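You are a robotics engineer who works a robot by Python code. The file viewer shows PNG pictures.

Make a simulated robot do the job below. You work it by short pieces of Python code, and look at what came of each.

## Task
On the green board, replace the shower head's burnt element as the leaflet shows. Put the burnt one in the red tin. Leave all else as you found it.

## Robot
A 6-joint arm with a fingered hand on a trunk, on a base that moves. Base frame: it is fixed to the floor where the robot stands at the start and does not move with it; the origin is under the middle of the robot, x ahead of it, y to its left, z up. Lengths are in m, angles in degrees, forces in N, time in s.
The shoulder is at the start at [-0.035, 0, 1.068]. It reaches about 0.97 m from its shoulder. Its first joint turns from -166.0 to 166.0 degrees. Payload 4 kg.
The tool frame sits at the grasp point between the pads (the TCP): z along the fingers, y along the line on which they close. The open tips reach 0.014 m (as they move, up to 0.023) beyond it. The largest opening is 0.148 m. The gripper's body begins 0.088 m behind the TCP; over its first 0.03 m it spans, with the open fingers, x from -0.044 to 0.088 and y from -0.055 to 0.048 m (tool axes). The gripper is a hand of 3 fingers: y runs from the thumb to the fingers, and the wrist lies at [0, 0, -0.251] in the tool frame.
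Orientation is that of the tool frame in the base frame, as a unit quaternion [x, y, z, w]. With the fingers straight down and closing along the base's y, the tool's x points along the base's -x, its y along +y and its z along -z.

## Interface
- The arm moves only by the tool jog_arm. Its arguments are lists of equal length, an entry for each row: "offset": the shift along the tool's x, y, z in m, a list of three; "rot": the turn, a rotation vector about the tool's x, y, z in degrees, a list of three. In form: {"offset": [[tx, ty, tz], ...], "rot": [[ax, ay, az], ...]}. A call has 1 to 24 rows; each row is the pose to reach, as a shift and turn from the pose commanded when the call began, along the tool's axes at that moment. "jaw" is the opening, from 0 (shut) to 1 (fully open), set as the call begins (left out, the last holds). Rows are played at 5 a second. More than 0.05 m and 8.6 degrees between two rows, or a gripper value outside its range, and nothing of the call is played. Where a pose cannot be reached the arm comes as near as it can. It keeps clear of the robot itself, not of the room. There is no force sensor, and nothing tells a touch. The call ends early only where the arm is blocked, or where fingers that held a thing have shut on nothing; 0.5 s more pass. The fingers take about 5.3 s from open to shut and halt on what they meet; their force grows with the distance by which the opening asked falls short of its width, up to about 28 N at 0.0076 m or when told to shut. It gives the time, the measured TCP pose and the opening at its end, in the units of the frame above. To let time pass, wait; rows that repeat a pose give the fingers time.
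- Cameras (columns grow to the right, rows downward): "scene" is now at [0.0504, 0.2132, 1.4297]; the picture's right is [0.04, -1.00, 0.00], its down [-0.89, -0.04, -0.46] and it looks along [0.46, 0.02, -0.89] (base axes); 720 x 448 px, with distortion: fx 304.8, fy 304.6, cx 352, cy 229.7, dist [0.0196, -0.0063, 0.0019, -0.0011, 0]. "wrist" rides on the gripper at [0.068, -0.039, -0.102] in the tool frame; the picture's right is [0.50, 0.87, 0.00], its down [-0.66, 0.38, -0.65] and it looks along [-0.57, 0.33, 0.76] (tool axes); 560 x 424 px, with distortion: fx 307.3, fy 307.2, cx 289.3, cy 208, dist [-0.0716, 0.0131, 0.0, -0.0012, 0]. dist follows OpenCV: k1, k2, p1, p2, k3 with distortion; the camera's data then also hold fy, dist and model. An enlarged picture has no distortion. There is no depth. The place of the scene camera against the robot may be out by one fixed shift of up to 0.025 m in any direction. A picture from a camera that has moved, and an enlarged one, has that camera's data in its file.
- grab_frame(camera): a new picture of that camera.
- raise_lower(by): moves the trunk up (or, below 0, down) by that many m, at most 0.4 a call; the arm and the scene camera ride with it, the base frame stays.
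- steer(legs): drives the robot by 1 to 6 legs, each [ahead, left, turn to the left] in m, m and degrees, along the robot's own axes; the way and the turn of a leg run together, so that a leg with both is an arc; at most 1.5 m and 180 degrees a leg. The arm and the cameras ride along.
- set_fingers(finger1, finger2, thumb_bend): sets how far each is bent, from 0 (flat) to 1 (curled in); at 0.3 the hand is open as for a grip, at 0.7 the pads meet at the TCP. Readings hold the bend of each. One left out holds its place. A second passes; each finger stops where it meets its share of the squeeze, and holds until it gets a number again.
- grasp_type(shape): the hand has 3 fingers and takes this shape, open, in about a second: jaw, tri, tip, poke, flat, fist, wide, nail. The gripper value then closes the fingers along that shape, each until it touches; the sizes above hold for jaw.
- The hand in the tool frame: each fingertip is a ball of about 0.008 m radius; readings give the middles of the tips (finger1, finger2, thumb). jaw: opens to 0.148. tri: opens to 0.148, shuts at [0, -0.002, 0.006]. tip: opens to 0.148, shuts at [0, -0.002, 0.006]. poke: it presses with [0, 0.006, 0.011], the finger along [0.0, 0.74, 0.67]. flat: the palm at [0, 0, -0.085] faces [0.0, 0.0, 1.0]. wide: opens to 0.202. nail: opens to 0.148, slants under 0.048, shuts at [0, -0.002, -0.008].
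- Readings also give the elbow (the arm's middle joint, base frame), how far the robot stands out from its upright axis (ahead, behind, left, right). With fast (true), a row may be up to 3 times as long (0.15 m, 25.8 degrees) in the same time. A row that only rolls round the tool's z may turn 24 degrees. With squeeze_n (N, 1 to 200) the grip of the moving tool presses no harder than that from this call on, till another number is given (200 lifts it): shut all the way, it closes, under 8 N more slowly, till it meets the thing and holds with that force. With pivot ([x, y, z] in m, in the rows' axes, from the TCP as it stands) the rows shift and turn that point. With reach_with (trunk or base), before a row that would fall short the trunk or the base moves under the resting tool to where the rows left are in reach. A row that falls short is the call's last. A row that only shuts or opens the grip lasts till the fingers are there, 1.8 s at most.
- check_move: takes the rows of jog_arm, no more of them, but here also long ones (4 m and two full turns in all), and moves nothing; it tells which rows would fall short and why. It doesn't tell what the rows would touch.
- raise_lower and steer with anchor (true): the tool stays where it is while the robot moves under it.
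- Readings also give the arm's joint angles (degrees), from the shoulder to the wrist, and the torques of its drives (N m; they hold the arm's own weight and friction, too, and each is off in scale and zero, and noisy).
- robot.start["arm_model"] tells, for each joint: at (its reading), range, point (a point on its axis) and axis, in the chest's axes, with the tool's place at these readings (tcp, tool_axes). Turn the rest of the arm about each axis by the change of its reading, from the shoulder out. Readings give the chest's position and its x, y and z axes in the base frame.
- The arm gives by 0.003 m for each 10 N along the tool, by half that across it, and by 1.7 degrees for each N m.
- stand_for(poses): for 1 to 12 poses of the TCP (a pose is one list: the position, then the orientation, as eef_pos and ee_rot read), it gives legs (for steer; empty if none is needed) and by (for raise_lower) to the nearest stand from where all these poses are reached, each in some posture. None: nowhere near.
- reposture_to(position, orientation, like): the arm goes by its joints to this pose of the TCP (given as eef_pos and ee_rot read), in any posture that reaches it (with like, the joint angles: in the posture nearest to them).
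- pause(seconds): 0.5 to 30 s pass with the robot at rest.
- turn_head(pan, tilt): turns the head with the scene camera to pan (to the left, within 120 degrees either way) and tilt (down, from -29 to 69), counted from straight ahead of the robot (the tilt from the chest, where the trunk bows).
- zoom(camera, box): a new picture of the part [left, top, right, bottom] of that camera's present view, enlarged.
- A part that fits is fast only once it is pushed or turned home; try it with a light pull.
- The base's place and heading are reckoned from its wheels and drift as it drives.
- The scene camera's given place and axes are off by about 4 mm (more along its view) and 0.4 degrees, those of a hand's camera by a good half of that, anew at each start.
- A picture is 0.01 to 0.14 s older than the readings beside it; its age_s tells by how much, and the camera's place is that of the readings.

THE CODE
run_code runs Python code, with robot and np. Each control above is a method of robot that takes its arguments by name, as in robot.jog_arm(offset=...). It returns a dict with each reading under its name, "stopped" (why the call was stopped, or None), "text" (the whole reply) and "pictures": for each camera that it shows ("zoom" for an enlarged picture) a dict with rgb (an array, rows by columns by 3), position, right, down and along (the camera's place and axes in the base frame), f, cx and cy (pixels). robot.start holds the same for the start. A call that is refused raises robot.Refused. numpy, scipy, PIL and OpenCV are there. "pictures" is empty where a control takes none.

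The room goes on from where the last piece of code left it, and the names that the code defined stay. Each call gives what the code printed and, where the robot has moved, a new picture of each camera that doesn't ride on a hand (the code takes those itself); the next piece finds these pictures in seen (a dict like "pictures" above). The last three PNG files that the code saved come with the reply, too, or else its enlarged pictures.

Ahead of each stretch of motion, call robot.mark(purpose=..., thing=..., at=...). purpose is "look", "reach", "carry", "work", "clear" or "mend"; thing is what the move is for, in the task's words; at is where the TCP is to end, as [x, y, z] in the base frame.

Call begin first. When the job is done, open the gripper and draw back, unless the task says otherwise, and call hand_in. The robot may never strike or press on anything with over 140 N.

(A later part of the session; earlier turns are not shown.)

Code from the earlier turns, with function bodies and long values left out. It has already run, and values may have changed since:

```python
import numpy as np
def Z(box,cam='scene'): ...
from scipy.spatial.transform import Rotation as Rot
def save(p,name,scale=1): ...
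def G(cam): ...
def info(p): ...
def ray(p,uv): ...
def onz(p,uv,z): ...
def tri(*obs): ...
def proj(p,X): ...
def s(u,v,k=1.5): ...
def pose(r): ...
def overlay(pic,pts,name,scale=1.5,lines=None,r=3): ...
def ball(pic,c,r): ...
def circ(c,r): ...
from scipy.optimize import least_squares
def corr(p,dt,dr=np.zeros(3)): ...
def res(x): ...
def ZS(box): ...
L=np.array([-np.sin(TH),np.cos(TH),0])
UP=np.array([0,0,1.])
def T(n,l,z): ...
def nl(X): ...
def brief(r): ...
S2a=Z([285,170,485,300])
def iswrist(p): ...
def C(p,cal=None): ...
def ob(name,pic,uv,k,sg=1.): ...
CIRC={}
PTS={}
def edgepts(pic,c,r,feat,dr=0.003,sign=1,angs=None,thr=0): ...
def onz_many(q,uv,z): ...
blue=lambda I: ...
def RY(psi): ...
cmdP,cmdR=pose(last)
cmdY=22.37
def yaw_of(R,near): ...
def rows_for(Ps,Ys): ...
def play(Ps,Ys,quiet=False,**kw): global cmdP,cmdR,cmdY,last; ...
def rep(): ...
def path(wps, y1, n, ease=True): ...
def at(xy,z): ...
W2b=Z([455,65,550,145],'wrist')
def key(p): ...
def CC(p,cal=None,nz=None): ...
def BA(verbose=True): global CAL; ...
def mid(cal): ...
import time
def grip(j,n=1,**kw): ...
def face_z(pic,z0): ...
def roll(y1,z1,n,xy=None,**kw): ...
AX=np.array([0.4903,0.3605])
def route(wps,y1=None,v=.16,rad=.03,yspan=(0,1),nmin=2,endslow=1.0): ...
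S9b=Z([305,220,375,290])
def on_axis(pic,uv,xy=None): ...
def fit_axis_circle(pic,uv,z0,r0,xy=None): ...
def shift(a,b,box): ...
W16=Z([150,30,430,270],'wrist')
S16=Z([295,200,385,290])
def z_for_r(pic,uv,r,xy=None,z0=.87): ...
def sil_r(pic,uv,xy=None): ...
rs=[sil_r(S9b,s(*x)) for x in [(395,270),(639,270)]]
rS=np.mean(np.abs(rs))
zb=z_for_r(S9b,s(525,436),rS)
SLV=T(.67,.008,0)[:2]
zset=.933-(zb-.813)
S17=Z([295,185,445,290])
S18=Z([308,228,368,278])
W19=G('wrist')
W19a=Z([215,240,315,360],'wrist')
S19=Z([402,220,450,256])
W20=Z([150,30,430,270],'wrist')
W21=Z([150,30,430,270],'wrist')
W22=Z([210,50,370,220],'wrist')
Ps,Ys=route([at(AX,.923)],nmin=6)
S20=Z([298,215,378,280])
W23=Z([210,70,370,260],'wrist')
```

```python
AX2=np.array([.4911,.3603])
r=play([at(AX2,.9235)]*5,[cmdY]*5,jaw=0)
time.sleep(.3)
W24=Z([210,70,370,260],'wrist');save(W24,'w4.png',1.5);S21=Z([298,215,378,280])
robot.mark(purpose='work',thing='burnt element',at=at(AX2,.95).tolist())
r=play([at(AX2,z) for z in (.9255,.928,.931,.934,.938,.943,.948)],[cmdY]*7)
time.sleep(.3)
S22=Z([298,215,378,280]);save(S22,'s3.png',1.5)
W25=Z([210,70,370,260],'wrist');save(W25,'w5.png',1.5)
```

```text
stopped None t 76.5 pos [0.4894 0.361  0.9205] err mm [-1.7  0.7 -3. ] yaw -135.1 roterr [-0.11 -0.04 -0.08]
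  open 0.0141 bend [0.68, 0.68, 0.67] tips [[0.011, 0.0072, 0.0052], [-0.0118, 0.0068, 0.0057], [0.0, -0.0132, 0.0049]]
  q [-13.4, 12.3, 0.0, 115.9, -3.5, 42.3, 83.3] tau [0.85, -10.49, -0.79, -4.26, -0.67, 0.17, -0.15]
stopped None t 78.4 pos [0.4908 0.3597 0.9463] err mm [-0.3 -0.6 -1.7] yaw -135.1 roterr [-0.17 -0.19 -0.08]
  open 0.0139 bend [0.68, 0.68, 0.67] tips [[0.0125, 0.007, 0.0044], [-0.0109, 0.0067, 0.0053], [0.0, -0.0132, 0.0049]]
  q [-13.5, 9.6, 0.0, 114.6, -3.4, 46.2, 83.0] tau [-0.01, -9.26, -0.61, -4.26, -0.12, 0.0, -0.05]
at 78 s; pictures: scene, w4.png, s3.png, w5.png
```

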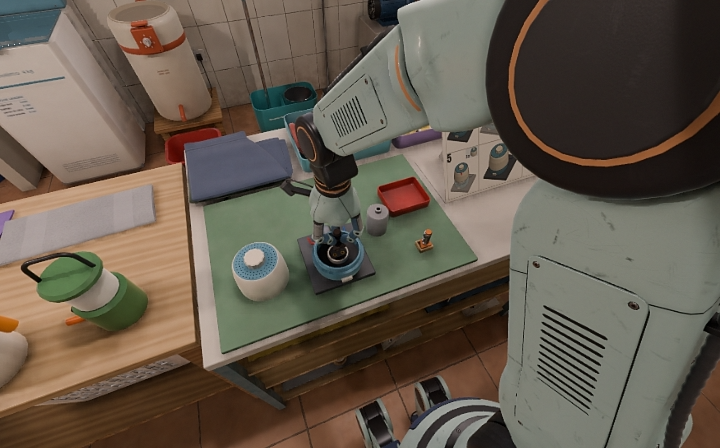

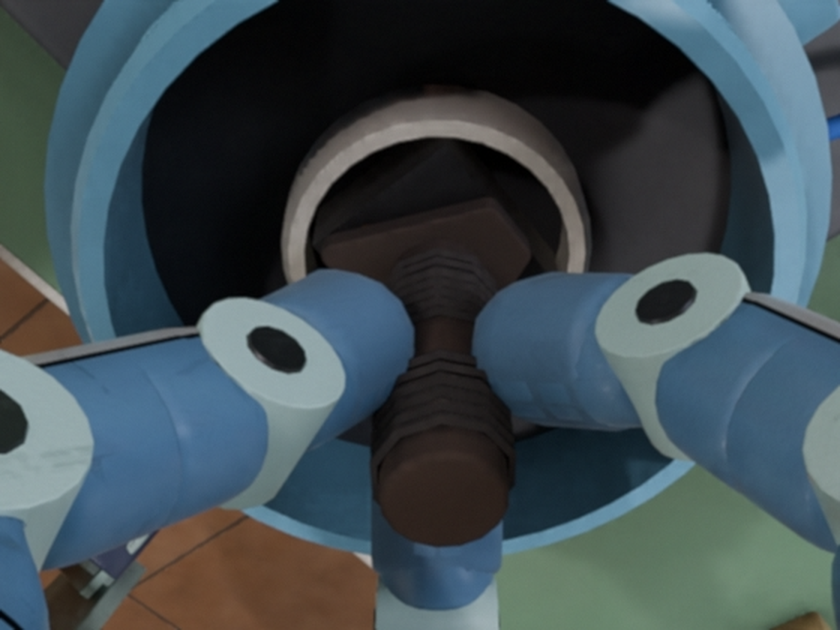

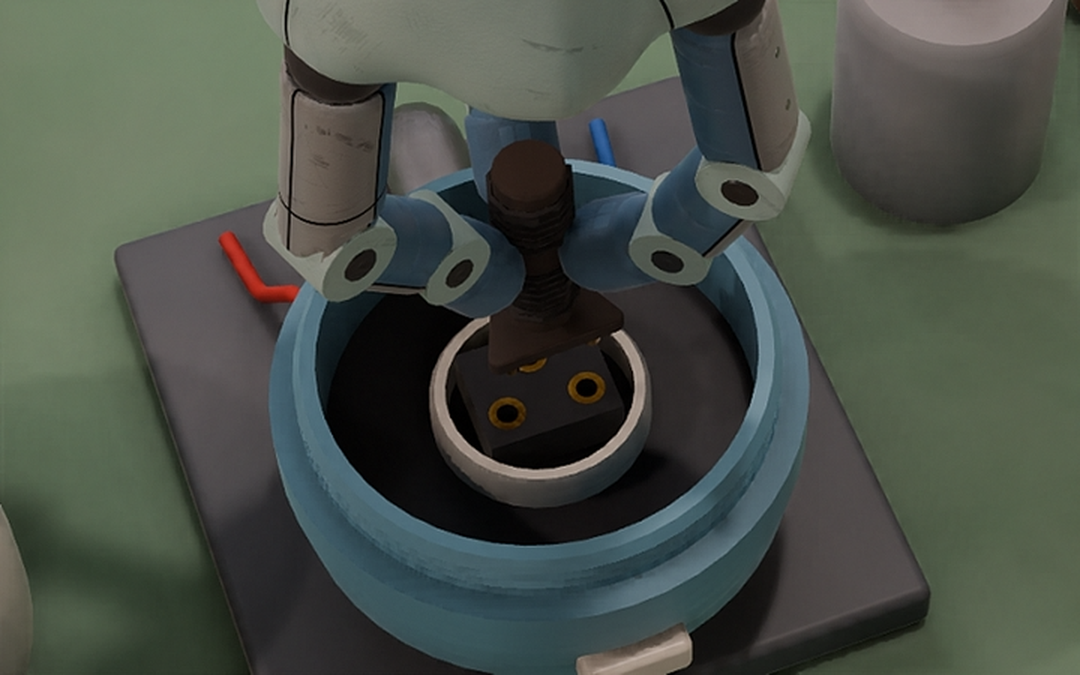

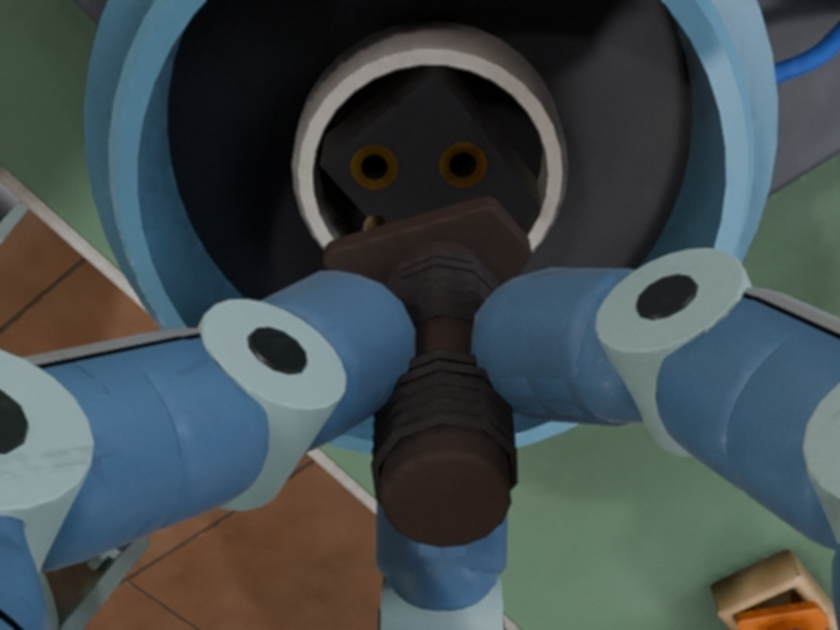

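```python
from scipy.spatial.transform import Slerp
tin=np.mean([PTS[k] for k in('tinNL','tinFL','tinFR','tinNR')],0);print('tin',nl(tin),[nl(PTS[k]) for k in('tinNL','tinFL','tinFR','tinNR')])
print('leaflet corner',nl(onz(C(S2a),s(853,172),.81)))
th=np.radians(28)
end=T(nl(tin)[0],nl(tin)[1]-.028,.815+.007)
PT=end+.0485*(np.sin(th)*L+np.cos(th)*UP)+[0,0,.002]
RT=Rot.from_rotvec(np.cross(UP,L)*th)*RY(-97)
print(PT,RT.apply([0,0,1]))
def slerp_rows(R1,n,span=(0,1)):
    u=np.clip((np.arange(1,n+1)/n-span[0])/(span[1]-span[0]),0,1);u=(.5-.5*np.cos(np.pi*u))*.5+.5*u
    sl=Slerp([0,1],Rot.concatenate([cmdR,R1]));return [sl(x) for x in u]
Ps,_=route([at(AX2,1.0),at(PT,1.0),PT],v=.13,rad=[.03,.07])
Rs=slerp_rows(RT,len(Ps),(.25,.85))
o_,r_=rows_for(Ps,Rs);print(robot.check_move(offset=o_,rot=r_)['text'])
```

```text
tin [ 0.7337 -0.1015  0.8425] [array([ 0.6861, -0.0458,  0.8427]), array([ 0.7789, -0.0444,  0.8435]), array([ 0.7806, -0.1575,  0.8427]), array([ 0.689 , -0.1584,  0.8412])]
leaflet corner [ 0.6843 -0.2124  0.81  ]
[0.7164 0.1909 0.8668] [ 0.1849 -0.4315 -0.8829]
every row is in reach
fingertips at the last pose, as now bent (base frame): [[0.726, 0.198, 0.858], [0.722, 0.178, 0.867], [0.705, 0.189, 0.858]]
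at 78 s; pictures: scene
```

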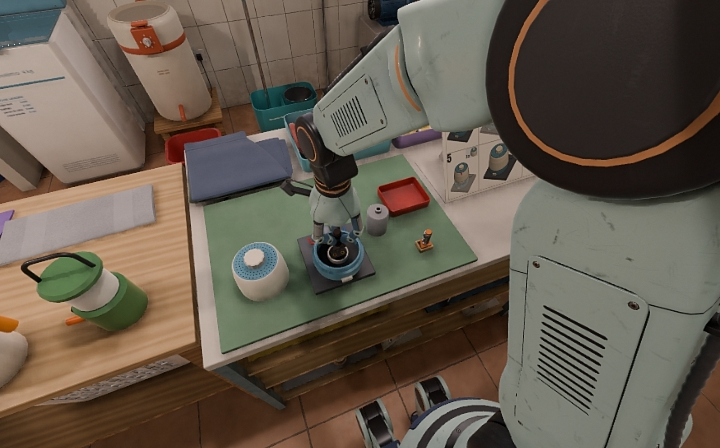

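```python
robot.mark(purpose='carry',thing='burnt element',at=PT.tolist())
r=play(Ps,Rs)
time.sleep(.4)
S23=Z([345,160,455,255]);save(S23,'s3.png',1.5)
S24=Z([308,228,368,278]);save(S24,'s4.png',1.5)
W26=G('wrist');save(W26,'w5.png',1.5)
```

```text
stopped None t 82.5 pos [0.7185 0.1917 0.8659] err mm [ 2.1  0.8 -0.9] yaw -100.4 roterr [ 0.14 -0.22 -0.12]
  open 0.0139 bend [0.68, 0.68, 0.67] tips [[0.0125, 0.007, 0.0044], [-0.0109, 0.0067, 0.0053], [0.0, -0.0132, 0.0049]]
  q [3.2, 36.0, 0.0, 88.5, -36.9, 49.9, 51.7] tau [0.14, -14.71, -0.67, -3.95, -0.6, 0.26, -0.07]
at 82 s; pictures: scene, s3.png, s4.png, w5.png
```

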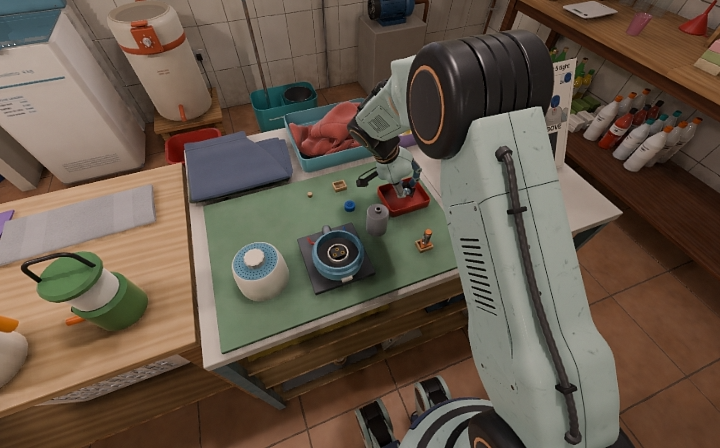

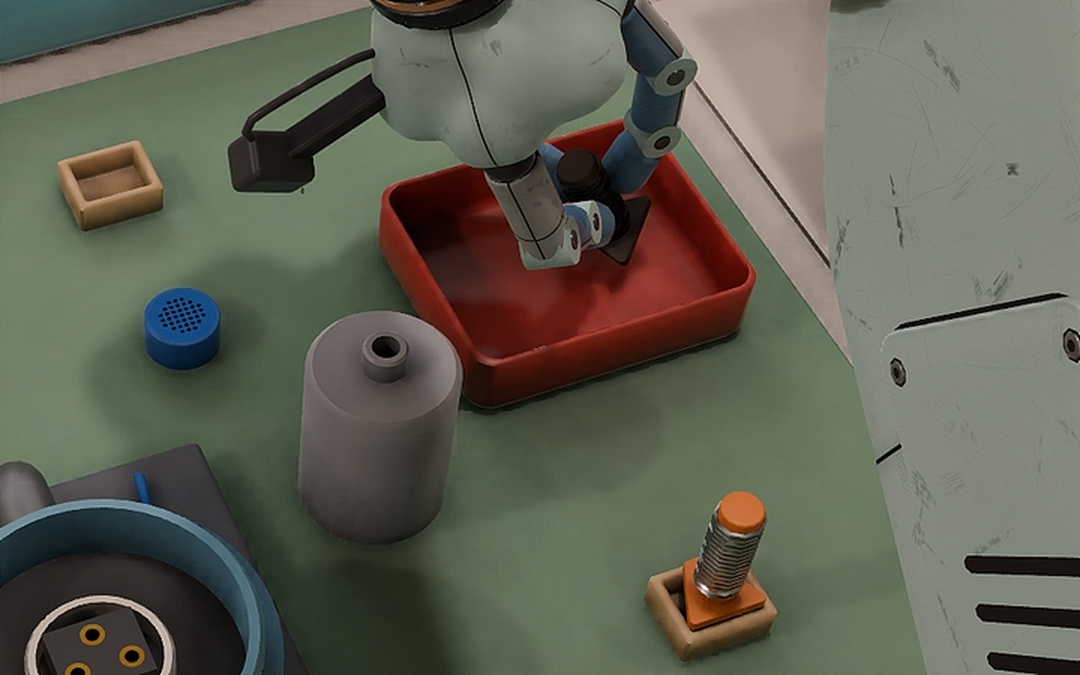

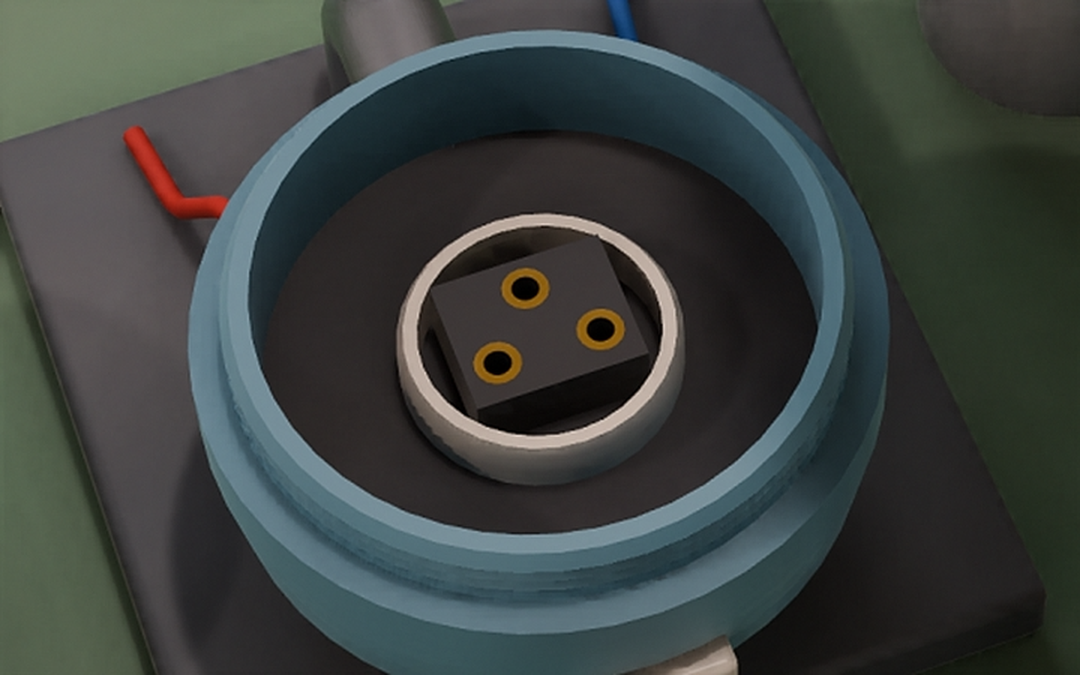

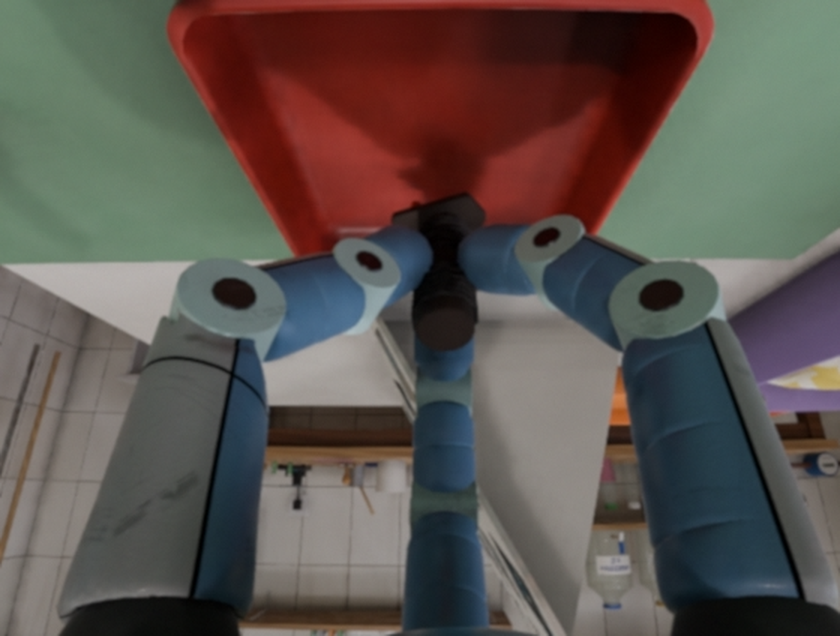

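```python
robot.mark(purpose='clear',thing='burnt element',at=(PT+[0,0,.07]).tolist())
r=play([PT-[0,0,.002]]*4,[cmdR]*4,jaw=.040/.148)
time.sleep(.6)
S25=Z([345,160,455,255]);save(S25,'s3.png',1.5)
W27=G('wrist');save(W27,'w5.png',1.5)
# fit more points
ob('hNL',S24,(497,362),1.5);ob('hNR',S24,(600,329),1.5);ob('hF',S24,(525,288),1.5)
ob('hNL',W25,(374,166),1.5);ob('hF',W25,(463,164),1.5)
ob('oldtop',S18,(527,148),1.5,1.5);ob('oldtop',W22,(438,412),1.5,2);ob('oldtop',W23,(450,498),1.5,2)
ob('eltop',S19,(588,220),1.5,2);ob('eltop',W19a,(546,713),2,2);ob('eltop',W2b,(565,448),1.5,2)
BA()
zh=(PTS['hNL'][2]+PTS['hF'][2])/2
HO=np.array([onz(C(S24),s(*x),zh) for x in[(497,362),(600,329),(525,288)]])
print('holes',[(nl(h)-nl(at(CIRC['face'][:2],0)))*1000 for h in HO]);d=HO[0]-HO[1];print('socket yaw',np.degrees(np.arctan2(d[1],d[0]))-90)
```

```text
stopped None t 83.6 pos [0.7167 0.1899 0.8639] err mm [ 0.3 -1.  -0.9] yaw -100.4 roterr [ 0.14 -0.22 -0.12]
  open 0.0403 bend [0.59, 0.59, 0.59] tips [[0.0233, 0.0136, 0.0059], [-0.0241, 0.0141, 0.0062], [0.0007, -0.0291, 0.0066]]
  q [3.2, 36.1, 0.0, 88.7, -37.1, 49.6, 51.9] tau [0.36, -14.72, -0.38, -4.21, -0.55, 0.27, -0.05]
CAL [-0.0201 -0.0011  0.0237 -0.004  -0.0012 -0.0002 -0.0032 -0.0007  0.0029  0.0018  0.0028 -0.001 ]
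peg [0.7206 0.4595 0.8216] [ 0.1  0.2 -0.1  0.2]
tinNL [0.6486 0.2279 0.8422] [1.6 0.3 0.4 0.2 1.  0. ]
tinFL [0.7334 0.2659 0.843 ] [-0.1  0.4 -0.2  0.2 -0.   0.1]
tinFR [0.7796 0.1622 0.8421] [-0.6 -0.3 -0.1 -0.3 -0.2  0. ]
tinNR [0.696  0.1252 0.8401] [-0.1 -0.1 -0.  -0.1]
bFR [0.9117 0.1849 0.8144] [ 0.1  0.2 -0.   0.2]
frFL [0.7619 0.3978 0.8263] [ 0.1  0.3 -0.   0.2]
frFR [0.7752 0.3668 0.827 ] [-0.1 -0.2  0.  -0.1]
plNR [0.4757 0.2737 0.826 ] [1.  0.6 0.1 0.7]
knob [0.4899 0.3602 0.9842] [ 0.  0. -0.  0.]
eltop [0.5594 0.1506 0.8786] [ 0.1 -0.1  0.1 -0.8  0.2  1.2 -0.3  0.1 -0.1  0.   0.1 -0.5]
captop [0.4906 0.3603 0.958 ] [0. 0. 0. 0.]
redend [0.5633 0.4437 0.8299] [-0.  -0.3 -0.2 -0.1]
hNL [0.4819 0.3665 0.886 ] [-0.  0.  0.  0.]
hF [0.4965 0.363  0.8859] [ 0. -0. -0. -0.]
oldtop [0.4907 0.3604 0.9357] [-0.4  0.6  0.4 -0.3  0.2  0.8]
face [0.4905 0.3605 0.9677 0.0468] [0.05 0.04 0.09 0.46]
seam [0.49   0.3602 0.8859 0.0575] [0.28 0.54]
[-0.8 -0.3  0.1  0.  -1.4  0.2] [array([-0.6645, -2.722 ])]
(np.float64(0.4216), np.float64(0.6089), np.float64(1.0273)) [ 0.   0.   0.  -0.   0.1 -0.1]
(np.float64(0.5064), np.float64(0.1444), np.float64(1.2104)) [-0.6  0.3  0.  -0.1  0.4  0.1]
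(np.float64(0.5103), np.float64(0.4351), np.float64(1.061)) [ 0.3  0.1 -0.1  0.1  0.1  0. ]
(np.float64(0.5103), np.float64(0.4381), np.float64(1.0212)) [ 0.1 -0.5  0.4 -0.2  0.1  0. ]
(np.float64(0.5105), np.float64(0.4359), np.float64(1.0489)) [ 0. -0.  0. -0.  0.  0.]
(np.float64(0.5589), np.float64(0.3966), np.float64(1.1419)) [-0.2 -0.2  0.1 -0.1  0.2 -0.1]
(np.float64(0.5682), np.float64(0.3718), np.float64(1.0883)) [ 0.3  1.  -1.2  0.5 -0.3 -0.1]
(np.float64(0.6331), np.float64(0.3443), np.float64(0.9775)) [-0.  0.  0. -0. -0.  0.]
holes [array([ -5.4668,   8.8774, 885.9285]), array([ -5.4834,  -9.0864, 885.9285]), array([  6.4647,  -0.1112, 885.9285])]
socket yaw 23.1472454459538
at 84 s; pictures: scene, s3.png, w5.png
```

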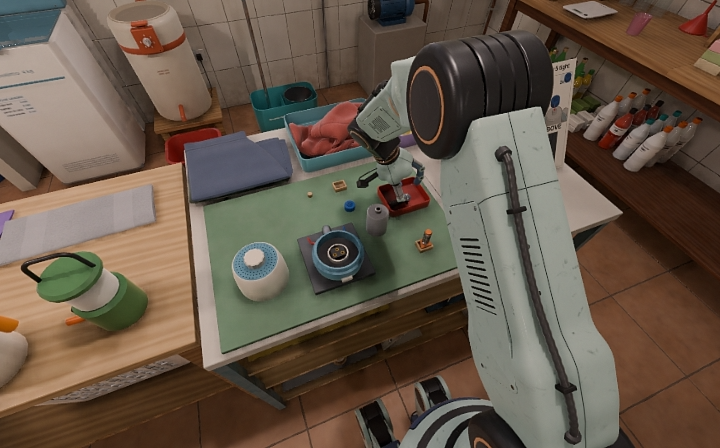

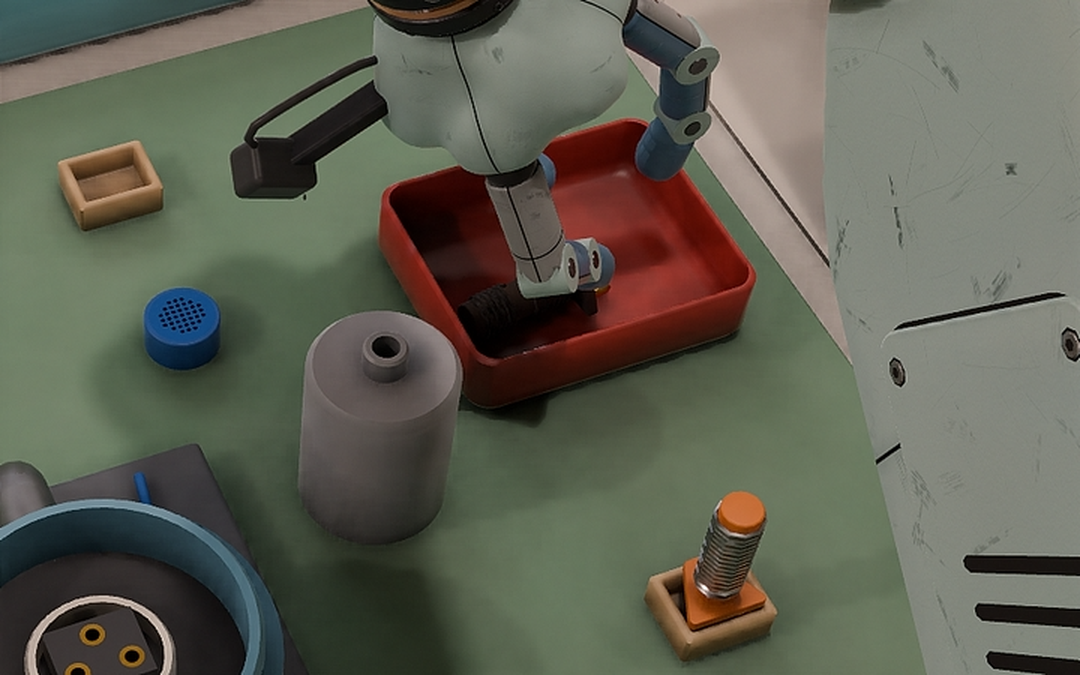

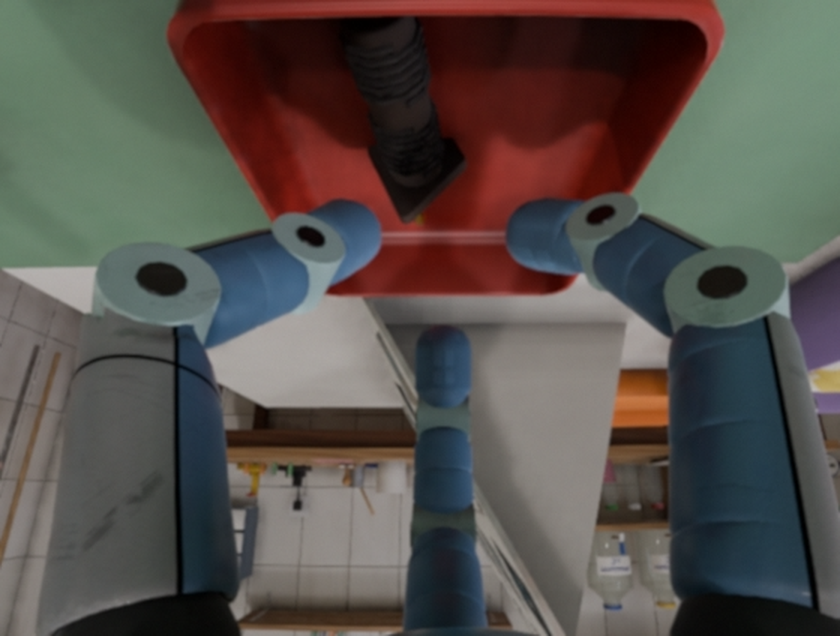

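```python
EL=PTS['eltop'].copy()
a,b=[onz(C(S19),s(*x),EL[2]-.047) for x in[(466,523),(644,461)]];d=a-b;print('new yaw',np.degrees(np.arctan2(d[1],d[0]))-90)
a,b=[onz(C(S18),s(*x),PTS['oldtop'][2]-.050) for x in[(486,396),(638,347)]];d=a-b;print('old yaw',np.degrees(np.arctan2(d[1],d[0]))-90)
ELG=at(EL,.8662)+[.0004,0,0]
robot.mark(purpose='reach',thing='new element',at=ELG.tolist())
Ps,_=route([at(PT,.945),at(ELG,.945),ELG],v=.11,rad=[.05,.04])
Rs=slerp_rows(RY(-135),len(Ps),(.12,.68));Rs[-1]=-135.
r=play(Ps,Rs)
time.sleep(.5)
S26=Z([390,200,470,265]);save(S26,'s3.png',1.5)
W28=Z([210,70,370,260],'wrist');save(W28,'w5.png',1.5)
```

```text
new yaw 23.777848030447373
old yaw 23.16587061730948
stopped None t 86.9 pos [0.5598 0.151  0.8667] err mm [-0.   0.4  0.5] yaw -135.0 roterr [0.17 0.19 0.03]
  open 0.0403 bend [0.59, 0.59, 0.59] tips [[0.0233, 0.0136, 0.0059], [-0.0241, 0.0141, 0.0062], [0.0007, -0.0291, 0.0066]]
  q [17.7, 17.9, 0.0, 119.2, 5.5, 33.8, 45.2] tau [1.03, -10.9, -0.98, -2.89, 0.04, 0.09, -0.09]
at 87 s; pictures: scene, s3.png, w5.png
```

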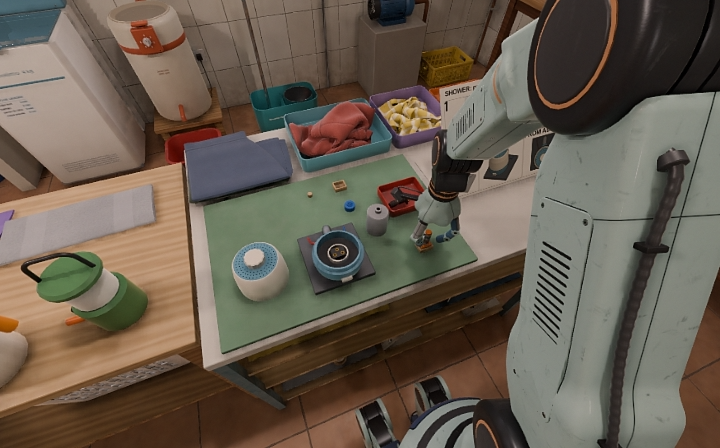

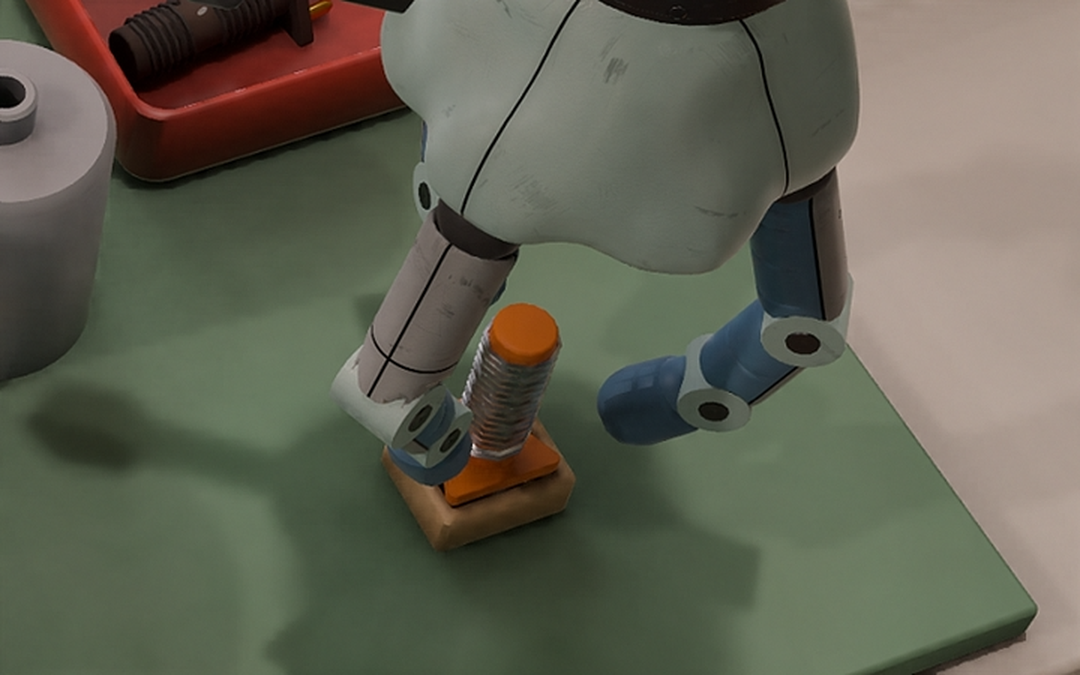

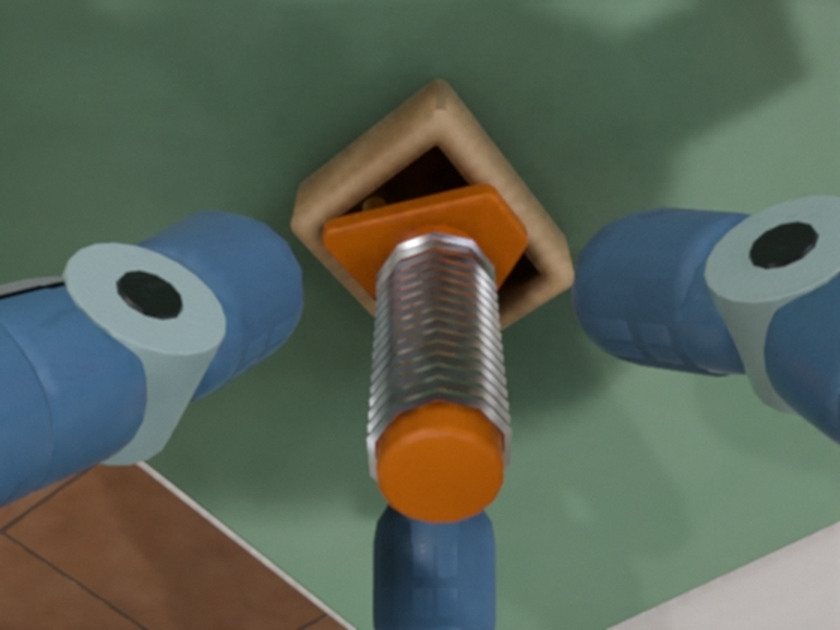

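```python
def gam(p,g=.5): 
    q=dict(p);q['rgb']=(255*(p['rgb']/255.)**g).astype(np.uint8);return q
A_=gam(W25)['rgb'][100:380,180:400];B_=W28['rgb'][100:380,180:400]
save(np.hstack([A_,B_]),'cmp.png',3)
print(tri((C(W28),s(440,473)),(C(S26),s(525,329))))
```

```text
(array([0.5592, 0.1508, 0.8789]), [0.00028213992255168965, 0.00028213992255166916])
at 87 s; pictures: cmp.png
```

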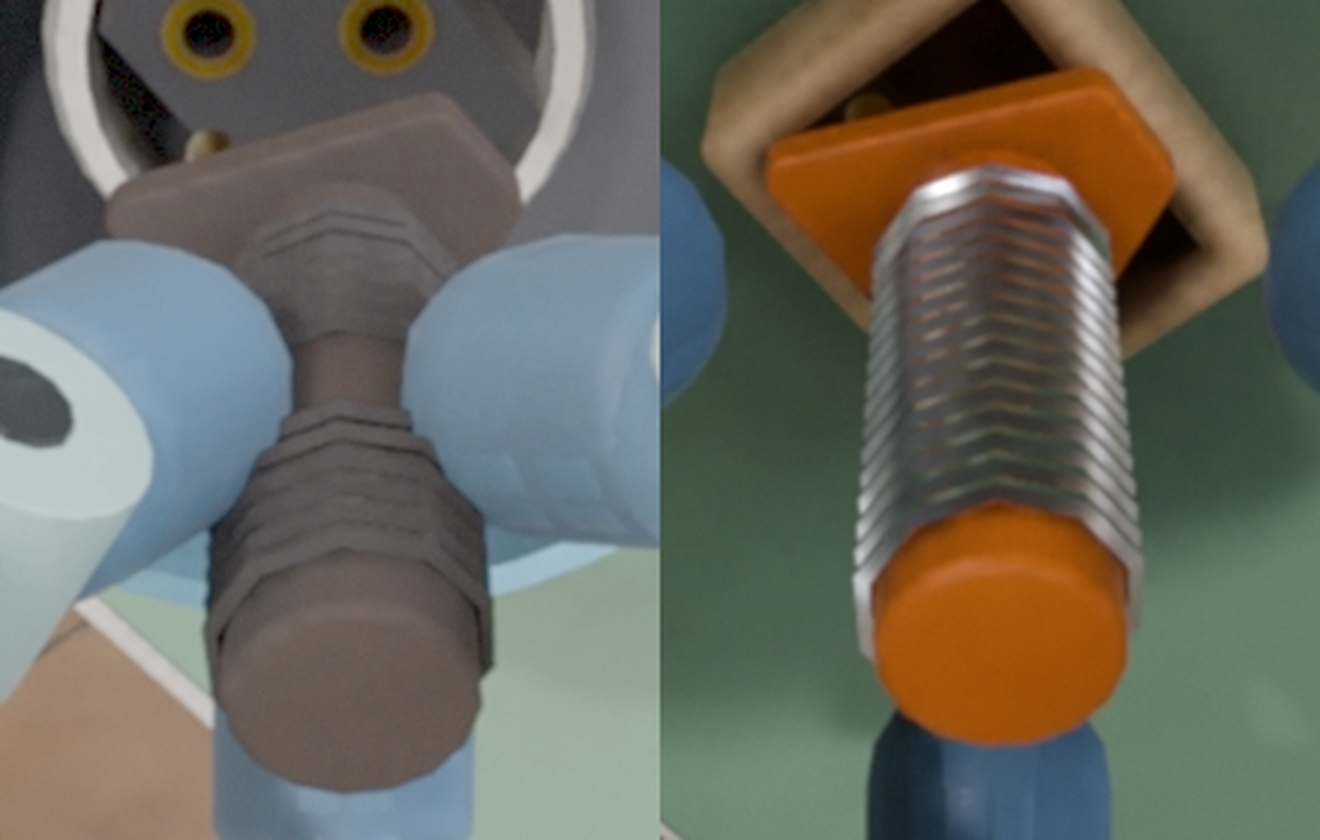

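```python
ELG=ELG+[-.0002,0,-.0035]
r=play([ELG]*6,[cmdY]*6,jaw=0)
time.sleep(.3)
W29=Z([210,70,370,260],'wrist');save(W29,'w4.png',1.5)
if 0.010<r['opening']<0.02:
    robot.mark(purpose='carry',thing='new element',at=at(AX2,.9235).tolist())
    Ps,Ys=route([at(ELG,.99),at(AX2,.99),at(AX2,.948)],v=.12,rad=[.05,.025])
    r=play(Ps,Ys)
    time.sleep(.6)
    S27=Z([298,215,378,280]);save(S27,'s3.png',1.5)
    W30=Z([210,70,370,260],'wrist')
    save(np.hstack([gam(W25)['rgb'][60:380,180:400],gam(W30,.7)['rgb'][60:380,180:400]]),'cmp.png',3)
```

```text
stopped None t 88.6 pos [0.5595 0.1498 0.8617] err mm [-0.1 -0.8 -1. ] yaw -135.0 roterr [0.06 0.15 0.03]
  open 0.0135 bend [0.67, 0.67, 0.66] tips [[0.0103, 0.0062, 0.0058], [-0.0116, 0.007, 0.0054], [0.0001, -0.0136, 0.0049]]
  q [17.7, 18.3, 0.0, 119.4, 5.6, 33.1, 45.1] tau [0.78, -10.31, -0.78, -3.09, -0.06, 0.13, -0.11]
stopped None t 92.4 pos [0.4901 0.3596 0.9469] err mm [-1.  -0.7 -1.1] yaw -135.0 roterr [0.06 0.15 0.03]
  open 0.0135 bend [0.68, 0.67, 0.66] tips [[0.0108, 0.0075, 0.0061], [-0.0116, 0.007, 0.0054], [0.0001, -0.0136, 0.0049]]
  q [-13.2, 9.6, 0.0, 114.7, -2.9, 46.2, 82.3] tau [0.27, -9.63, -0.53, -3.89, -0.01, -0.01, -0.16]
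at 92 s; pictures: scene, w4.png, s3.png, cmp.png
```

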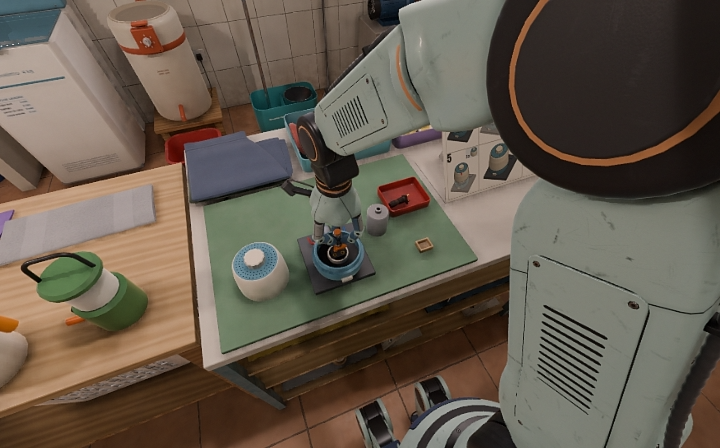

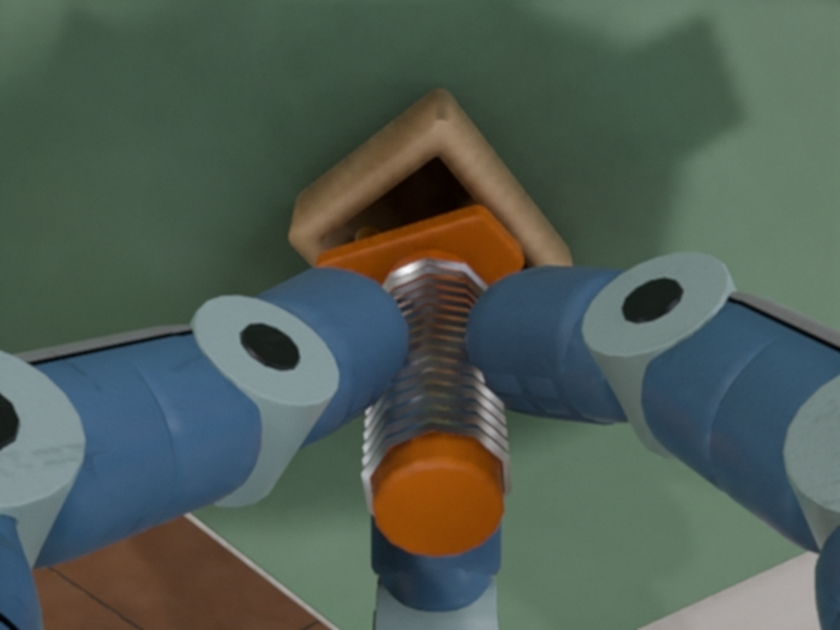

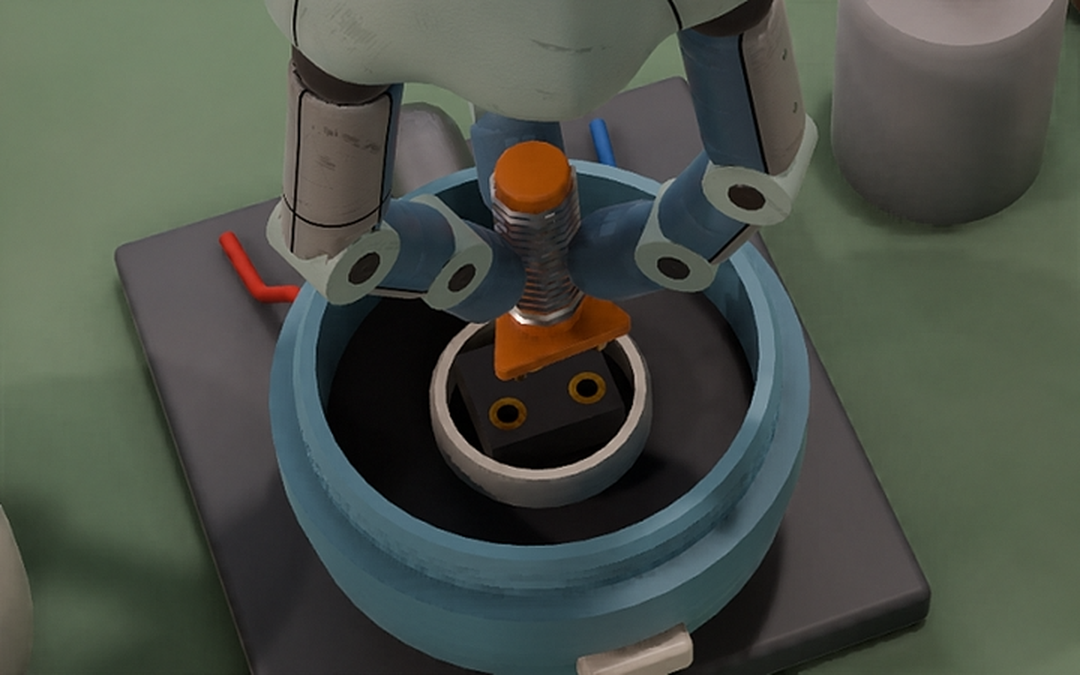

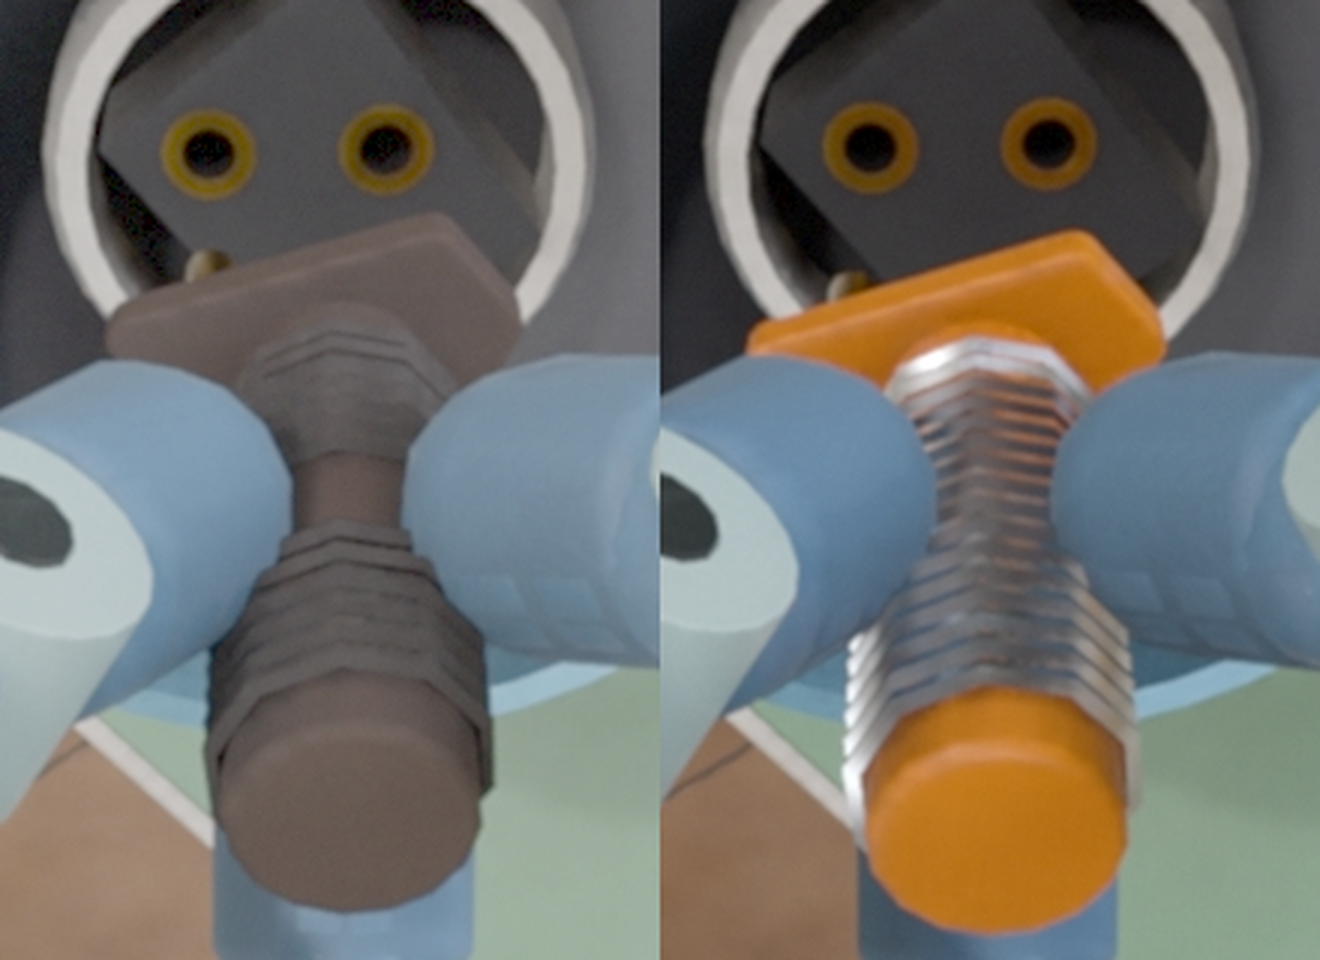

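```python
S28=Z([322,222,356,264]);W31=Z([255,95,335,175],'wrist')
save(gam(S28,.7)['rgb'][:,150:570],'s3.png',2.2);save(gam(W31,.7),'w5.png',2)
def fixpose(pic,known):  # shift the wrist camera so that known points fit
    q=C(pic)
    f=lambda x:np.r_[np.concatenate([(proj(corr(q,x),X)[0]-uv) for X,uv in known]),x/.001*.3]
    return corr(q,least_squares(f,np.zeros(3),x_scale=.001).x)
def cm(u,v,off=0): return ((u-off+.5)/3-.5+180,(v+.5)/3-.5+60)
qo=fixpose(W25,[(HO[0],cm(209,154)),(HO[2],cm(386,148))]);qn=fixpose(W30,[(HO[0],cm(871,147,660)),(HO[2],cm(1049,143,660))])
print('old top',(tri((qo,cm(349,822)),(C(S22),s(529,167)))[0]-PTS['oldtop'])*1000)
print('new top',(tri((qn,cm(998,843,660)),(C(S27),s(533,169)))[0]-PTS['oldtop'])*1000)
print('old pin',(tri((qo,cm(208,270)),(C(S22),s(514,367)))[0]-HO[0])*1000)
print('new pin',(tri((qn,cm(850,291,660)),(C(S27),s(521,373)))[0]-HO[0])*1000)
```

```text
old top [ 0.0006 -0.9399 28.1949]
new top [-0.8765 -1.8262 29.1014]
old pin [ 0.2244 -1.9852 17.9116]
new pin [-1.7089 -3.4839 18.7617]
at 92 s; pictures: s3.png, w5.png
```

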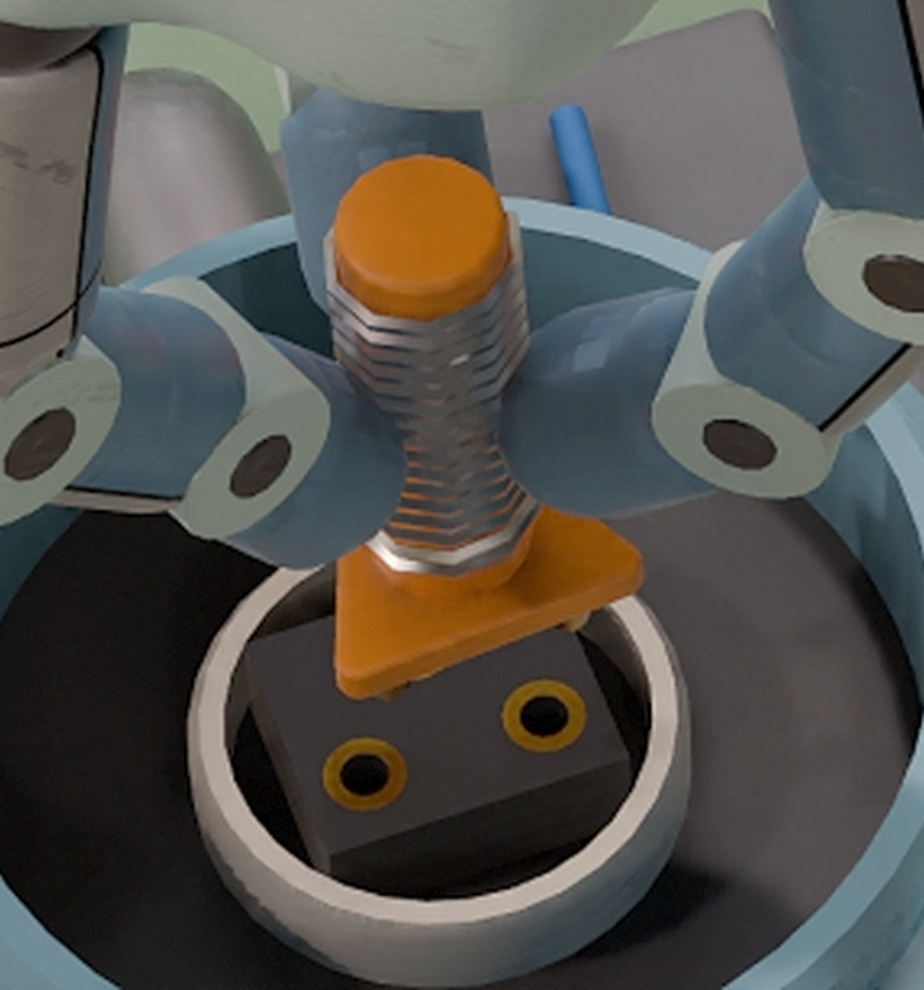

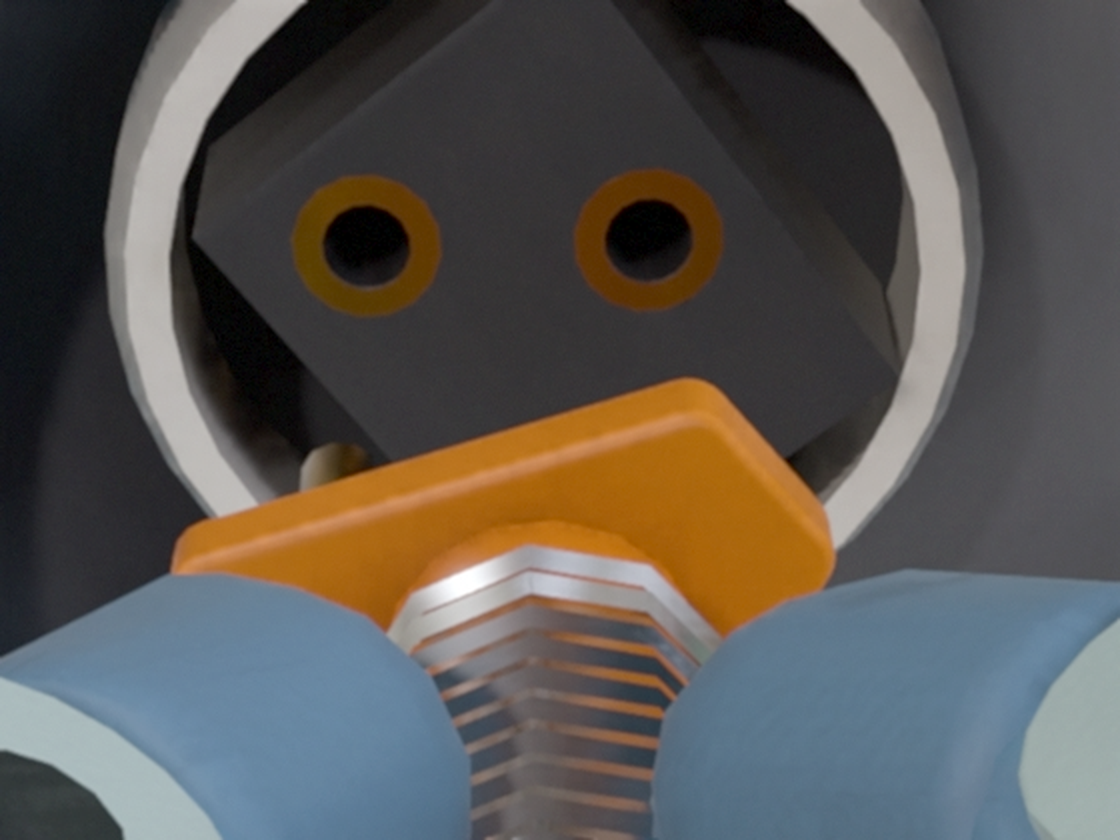

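```python
def sc(u,v): return ((u+.5)/2.2-.5+150,(v+.5)/2.2-.5)
q=fixpose(W31,[(HO[0],s(366.5,245,2)),(HO[2],s(649,239.5,2))])
print(proj(C(S28),HO[:2]),sc(364.5,774),sc(544,716))
pNL,e=tri((q,s(337,474,2)),(C(S28),sc(391,685)));print('NL',(pNL-HO[0])*1000,e)
pNR=onz(C(S28),sc(571,617),pNL[2]);print('NR',(pNR-HO[1])*1000)
tp,e=tri((qn,cm(998,843,660)),(C(S28),sc(421,222)));print('top',(tp-PTS['oldtop'])*1000,e)
# yaw from the foot's edges
zf=pNL[2]+.010
def ang(qq,a,b,z): d=onz(qq,b,z)-onz(qq,a,z);return np.degrees(np.arctan2(d[1],d[0]))
print('scene front edge',ang(C(S28),sc(630,596),sc(364,697),zf)-90)
print('wrist side edge new',ang(q,s(205,520,2),s(680,378,2),zf),'old held',ang(qo,cm(140,295),cm(428,213),zf),'old seated',ang(C(W23),s(342,236),s(490,198),zh))
```

```text
[[315.3088 351.058 ]
 [397.0019 324.8879]] (315.4090909090909, 351.5454545454545) (397.0, 325.18181818181813)
NL [-1.75   -3.3266 18.5231] [0.00016697334349160978, 0.00016697334349161243]
NR [-0.6034 -3.0271 18.5231]
top [-0.9906 -1.7695 28.9932] [5.3395393274496525e-05, 5.339539327450503e-05]
scene front edge 26.780959865766533
wrist side edge new 3.3208613592790925 old held 2.2156937913901564 old seated 0.7094109185059049
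at 92 s; pictures: none, as the robot has not moved
```

```python
P1=cmdP+[.00105,.00205,-.015];R1=Rot.from_rotvec([1.0,-.3,0],degrees=True)*RY(-138.2)
Ps,_=route([P1],nmin=5);r=play(Ps,slerp_rows(R1,5))
time.sleep(.7)
S29=Z([322,222,356,264]);W32=Z([255,95,335,175],'wrist');W33=Z([210,70,370,260],'wrist')
save(gam(S29,.6)['rgb'][:,150:570],'s3.png',2.2);save(gam(W32,.6),'w5.png',2);save(W33,'w4.png',1.5)
```

```text
stopped None t 93.6 pos [0.4931 0.3607 0.9317] err mm [ 1.  -1.6 -1.3] yaw -138.2 roterr [-0.24  0.22  0.04]
  open 0.0135 bend [0.68, 0.67, 0.66] tips [[0.0108, 0.0075, 0.0061], [-0.0116, 0.007, 0.0054], [0.0001, -0.0136, 0.0049]]
  q [-12.9, 11.0, 0.0, 115.6, -2.4, 43.3, 84.9] tau [-0.03, -9.76, -0.44, -4.24, 0.01, 0.01, -0.02]
at 94 s; pictures: scene, s3.png, w5.png, w4.png
```

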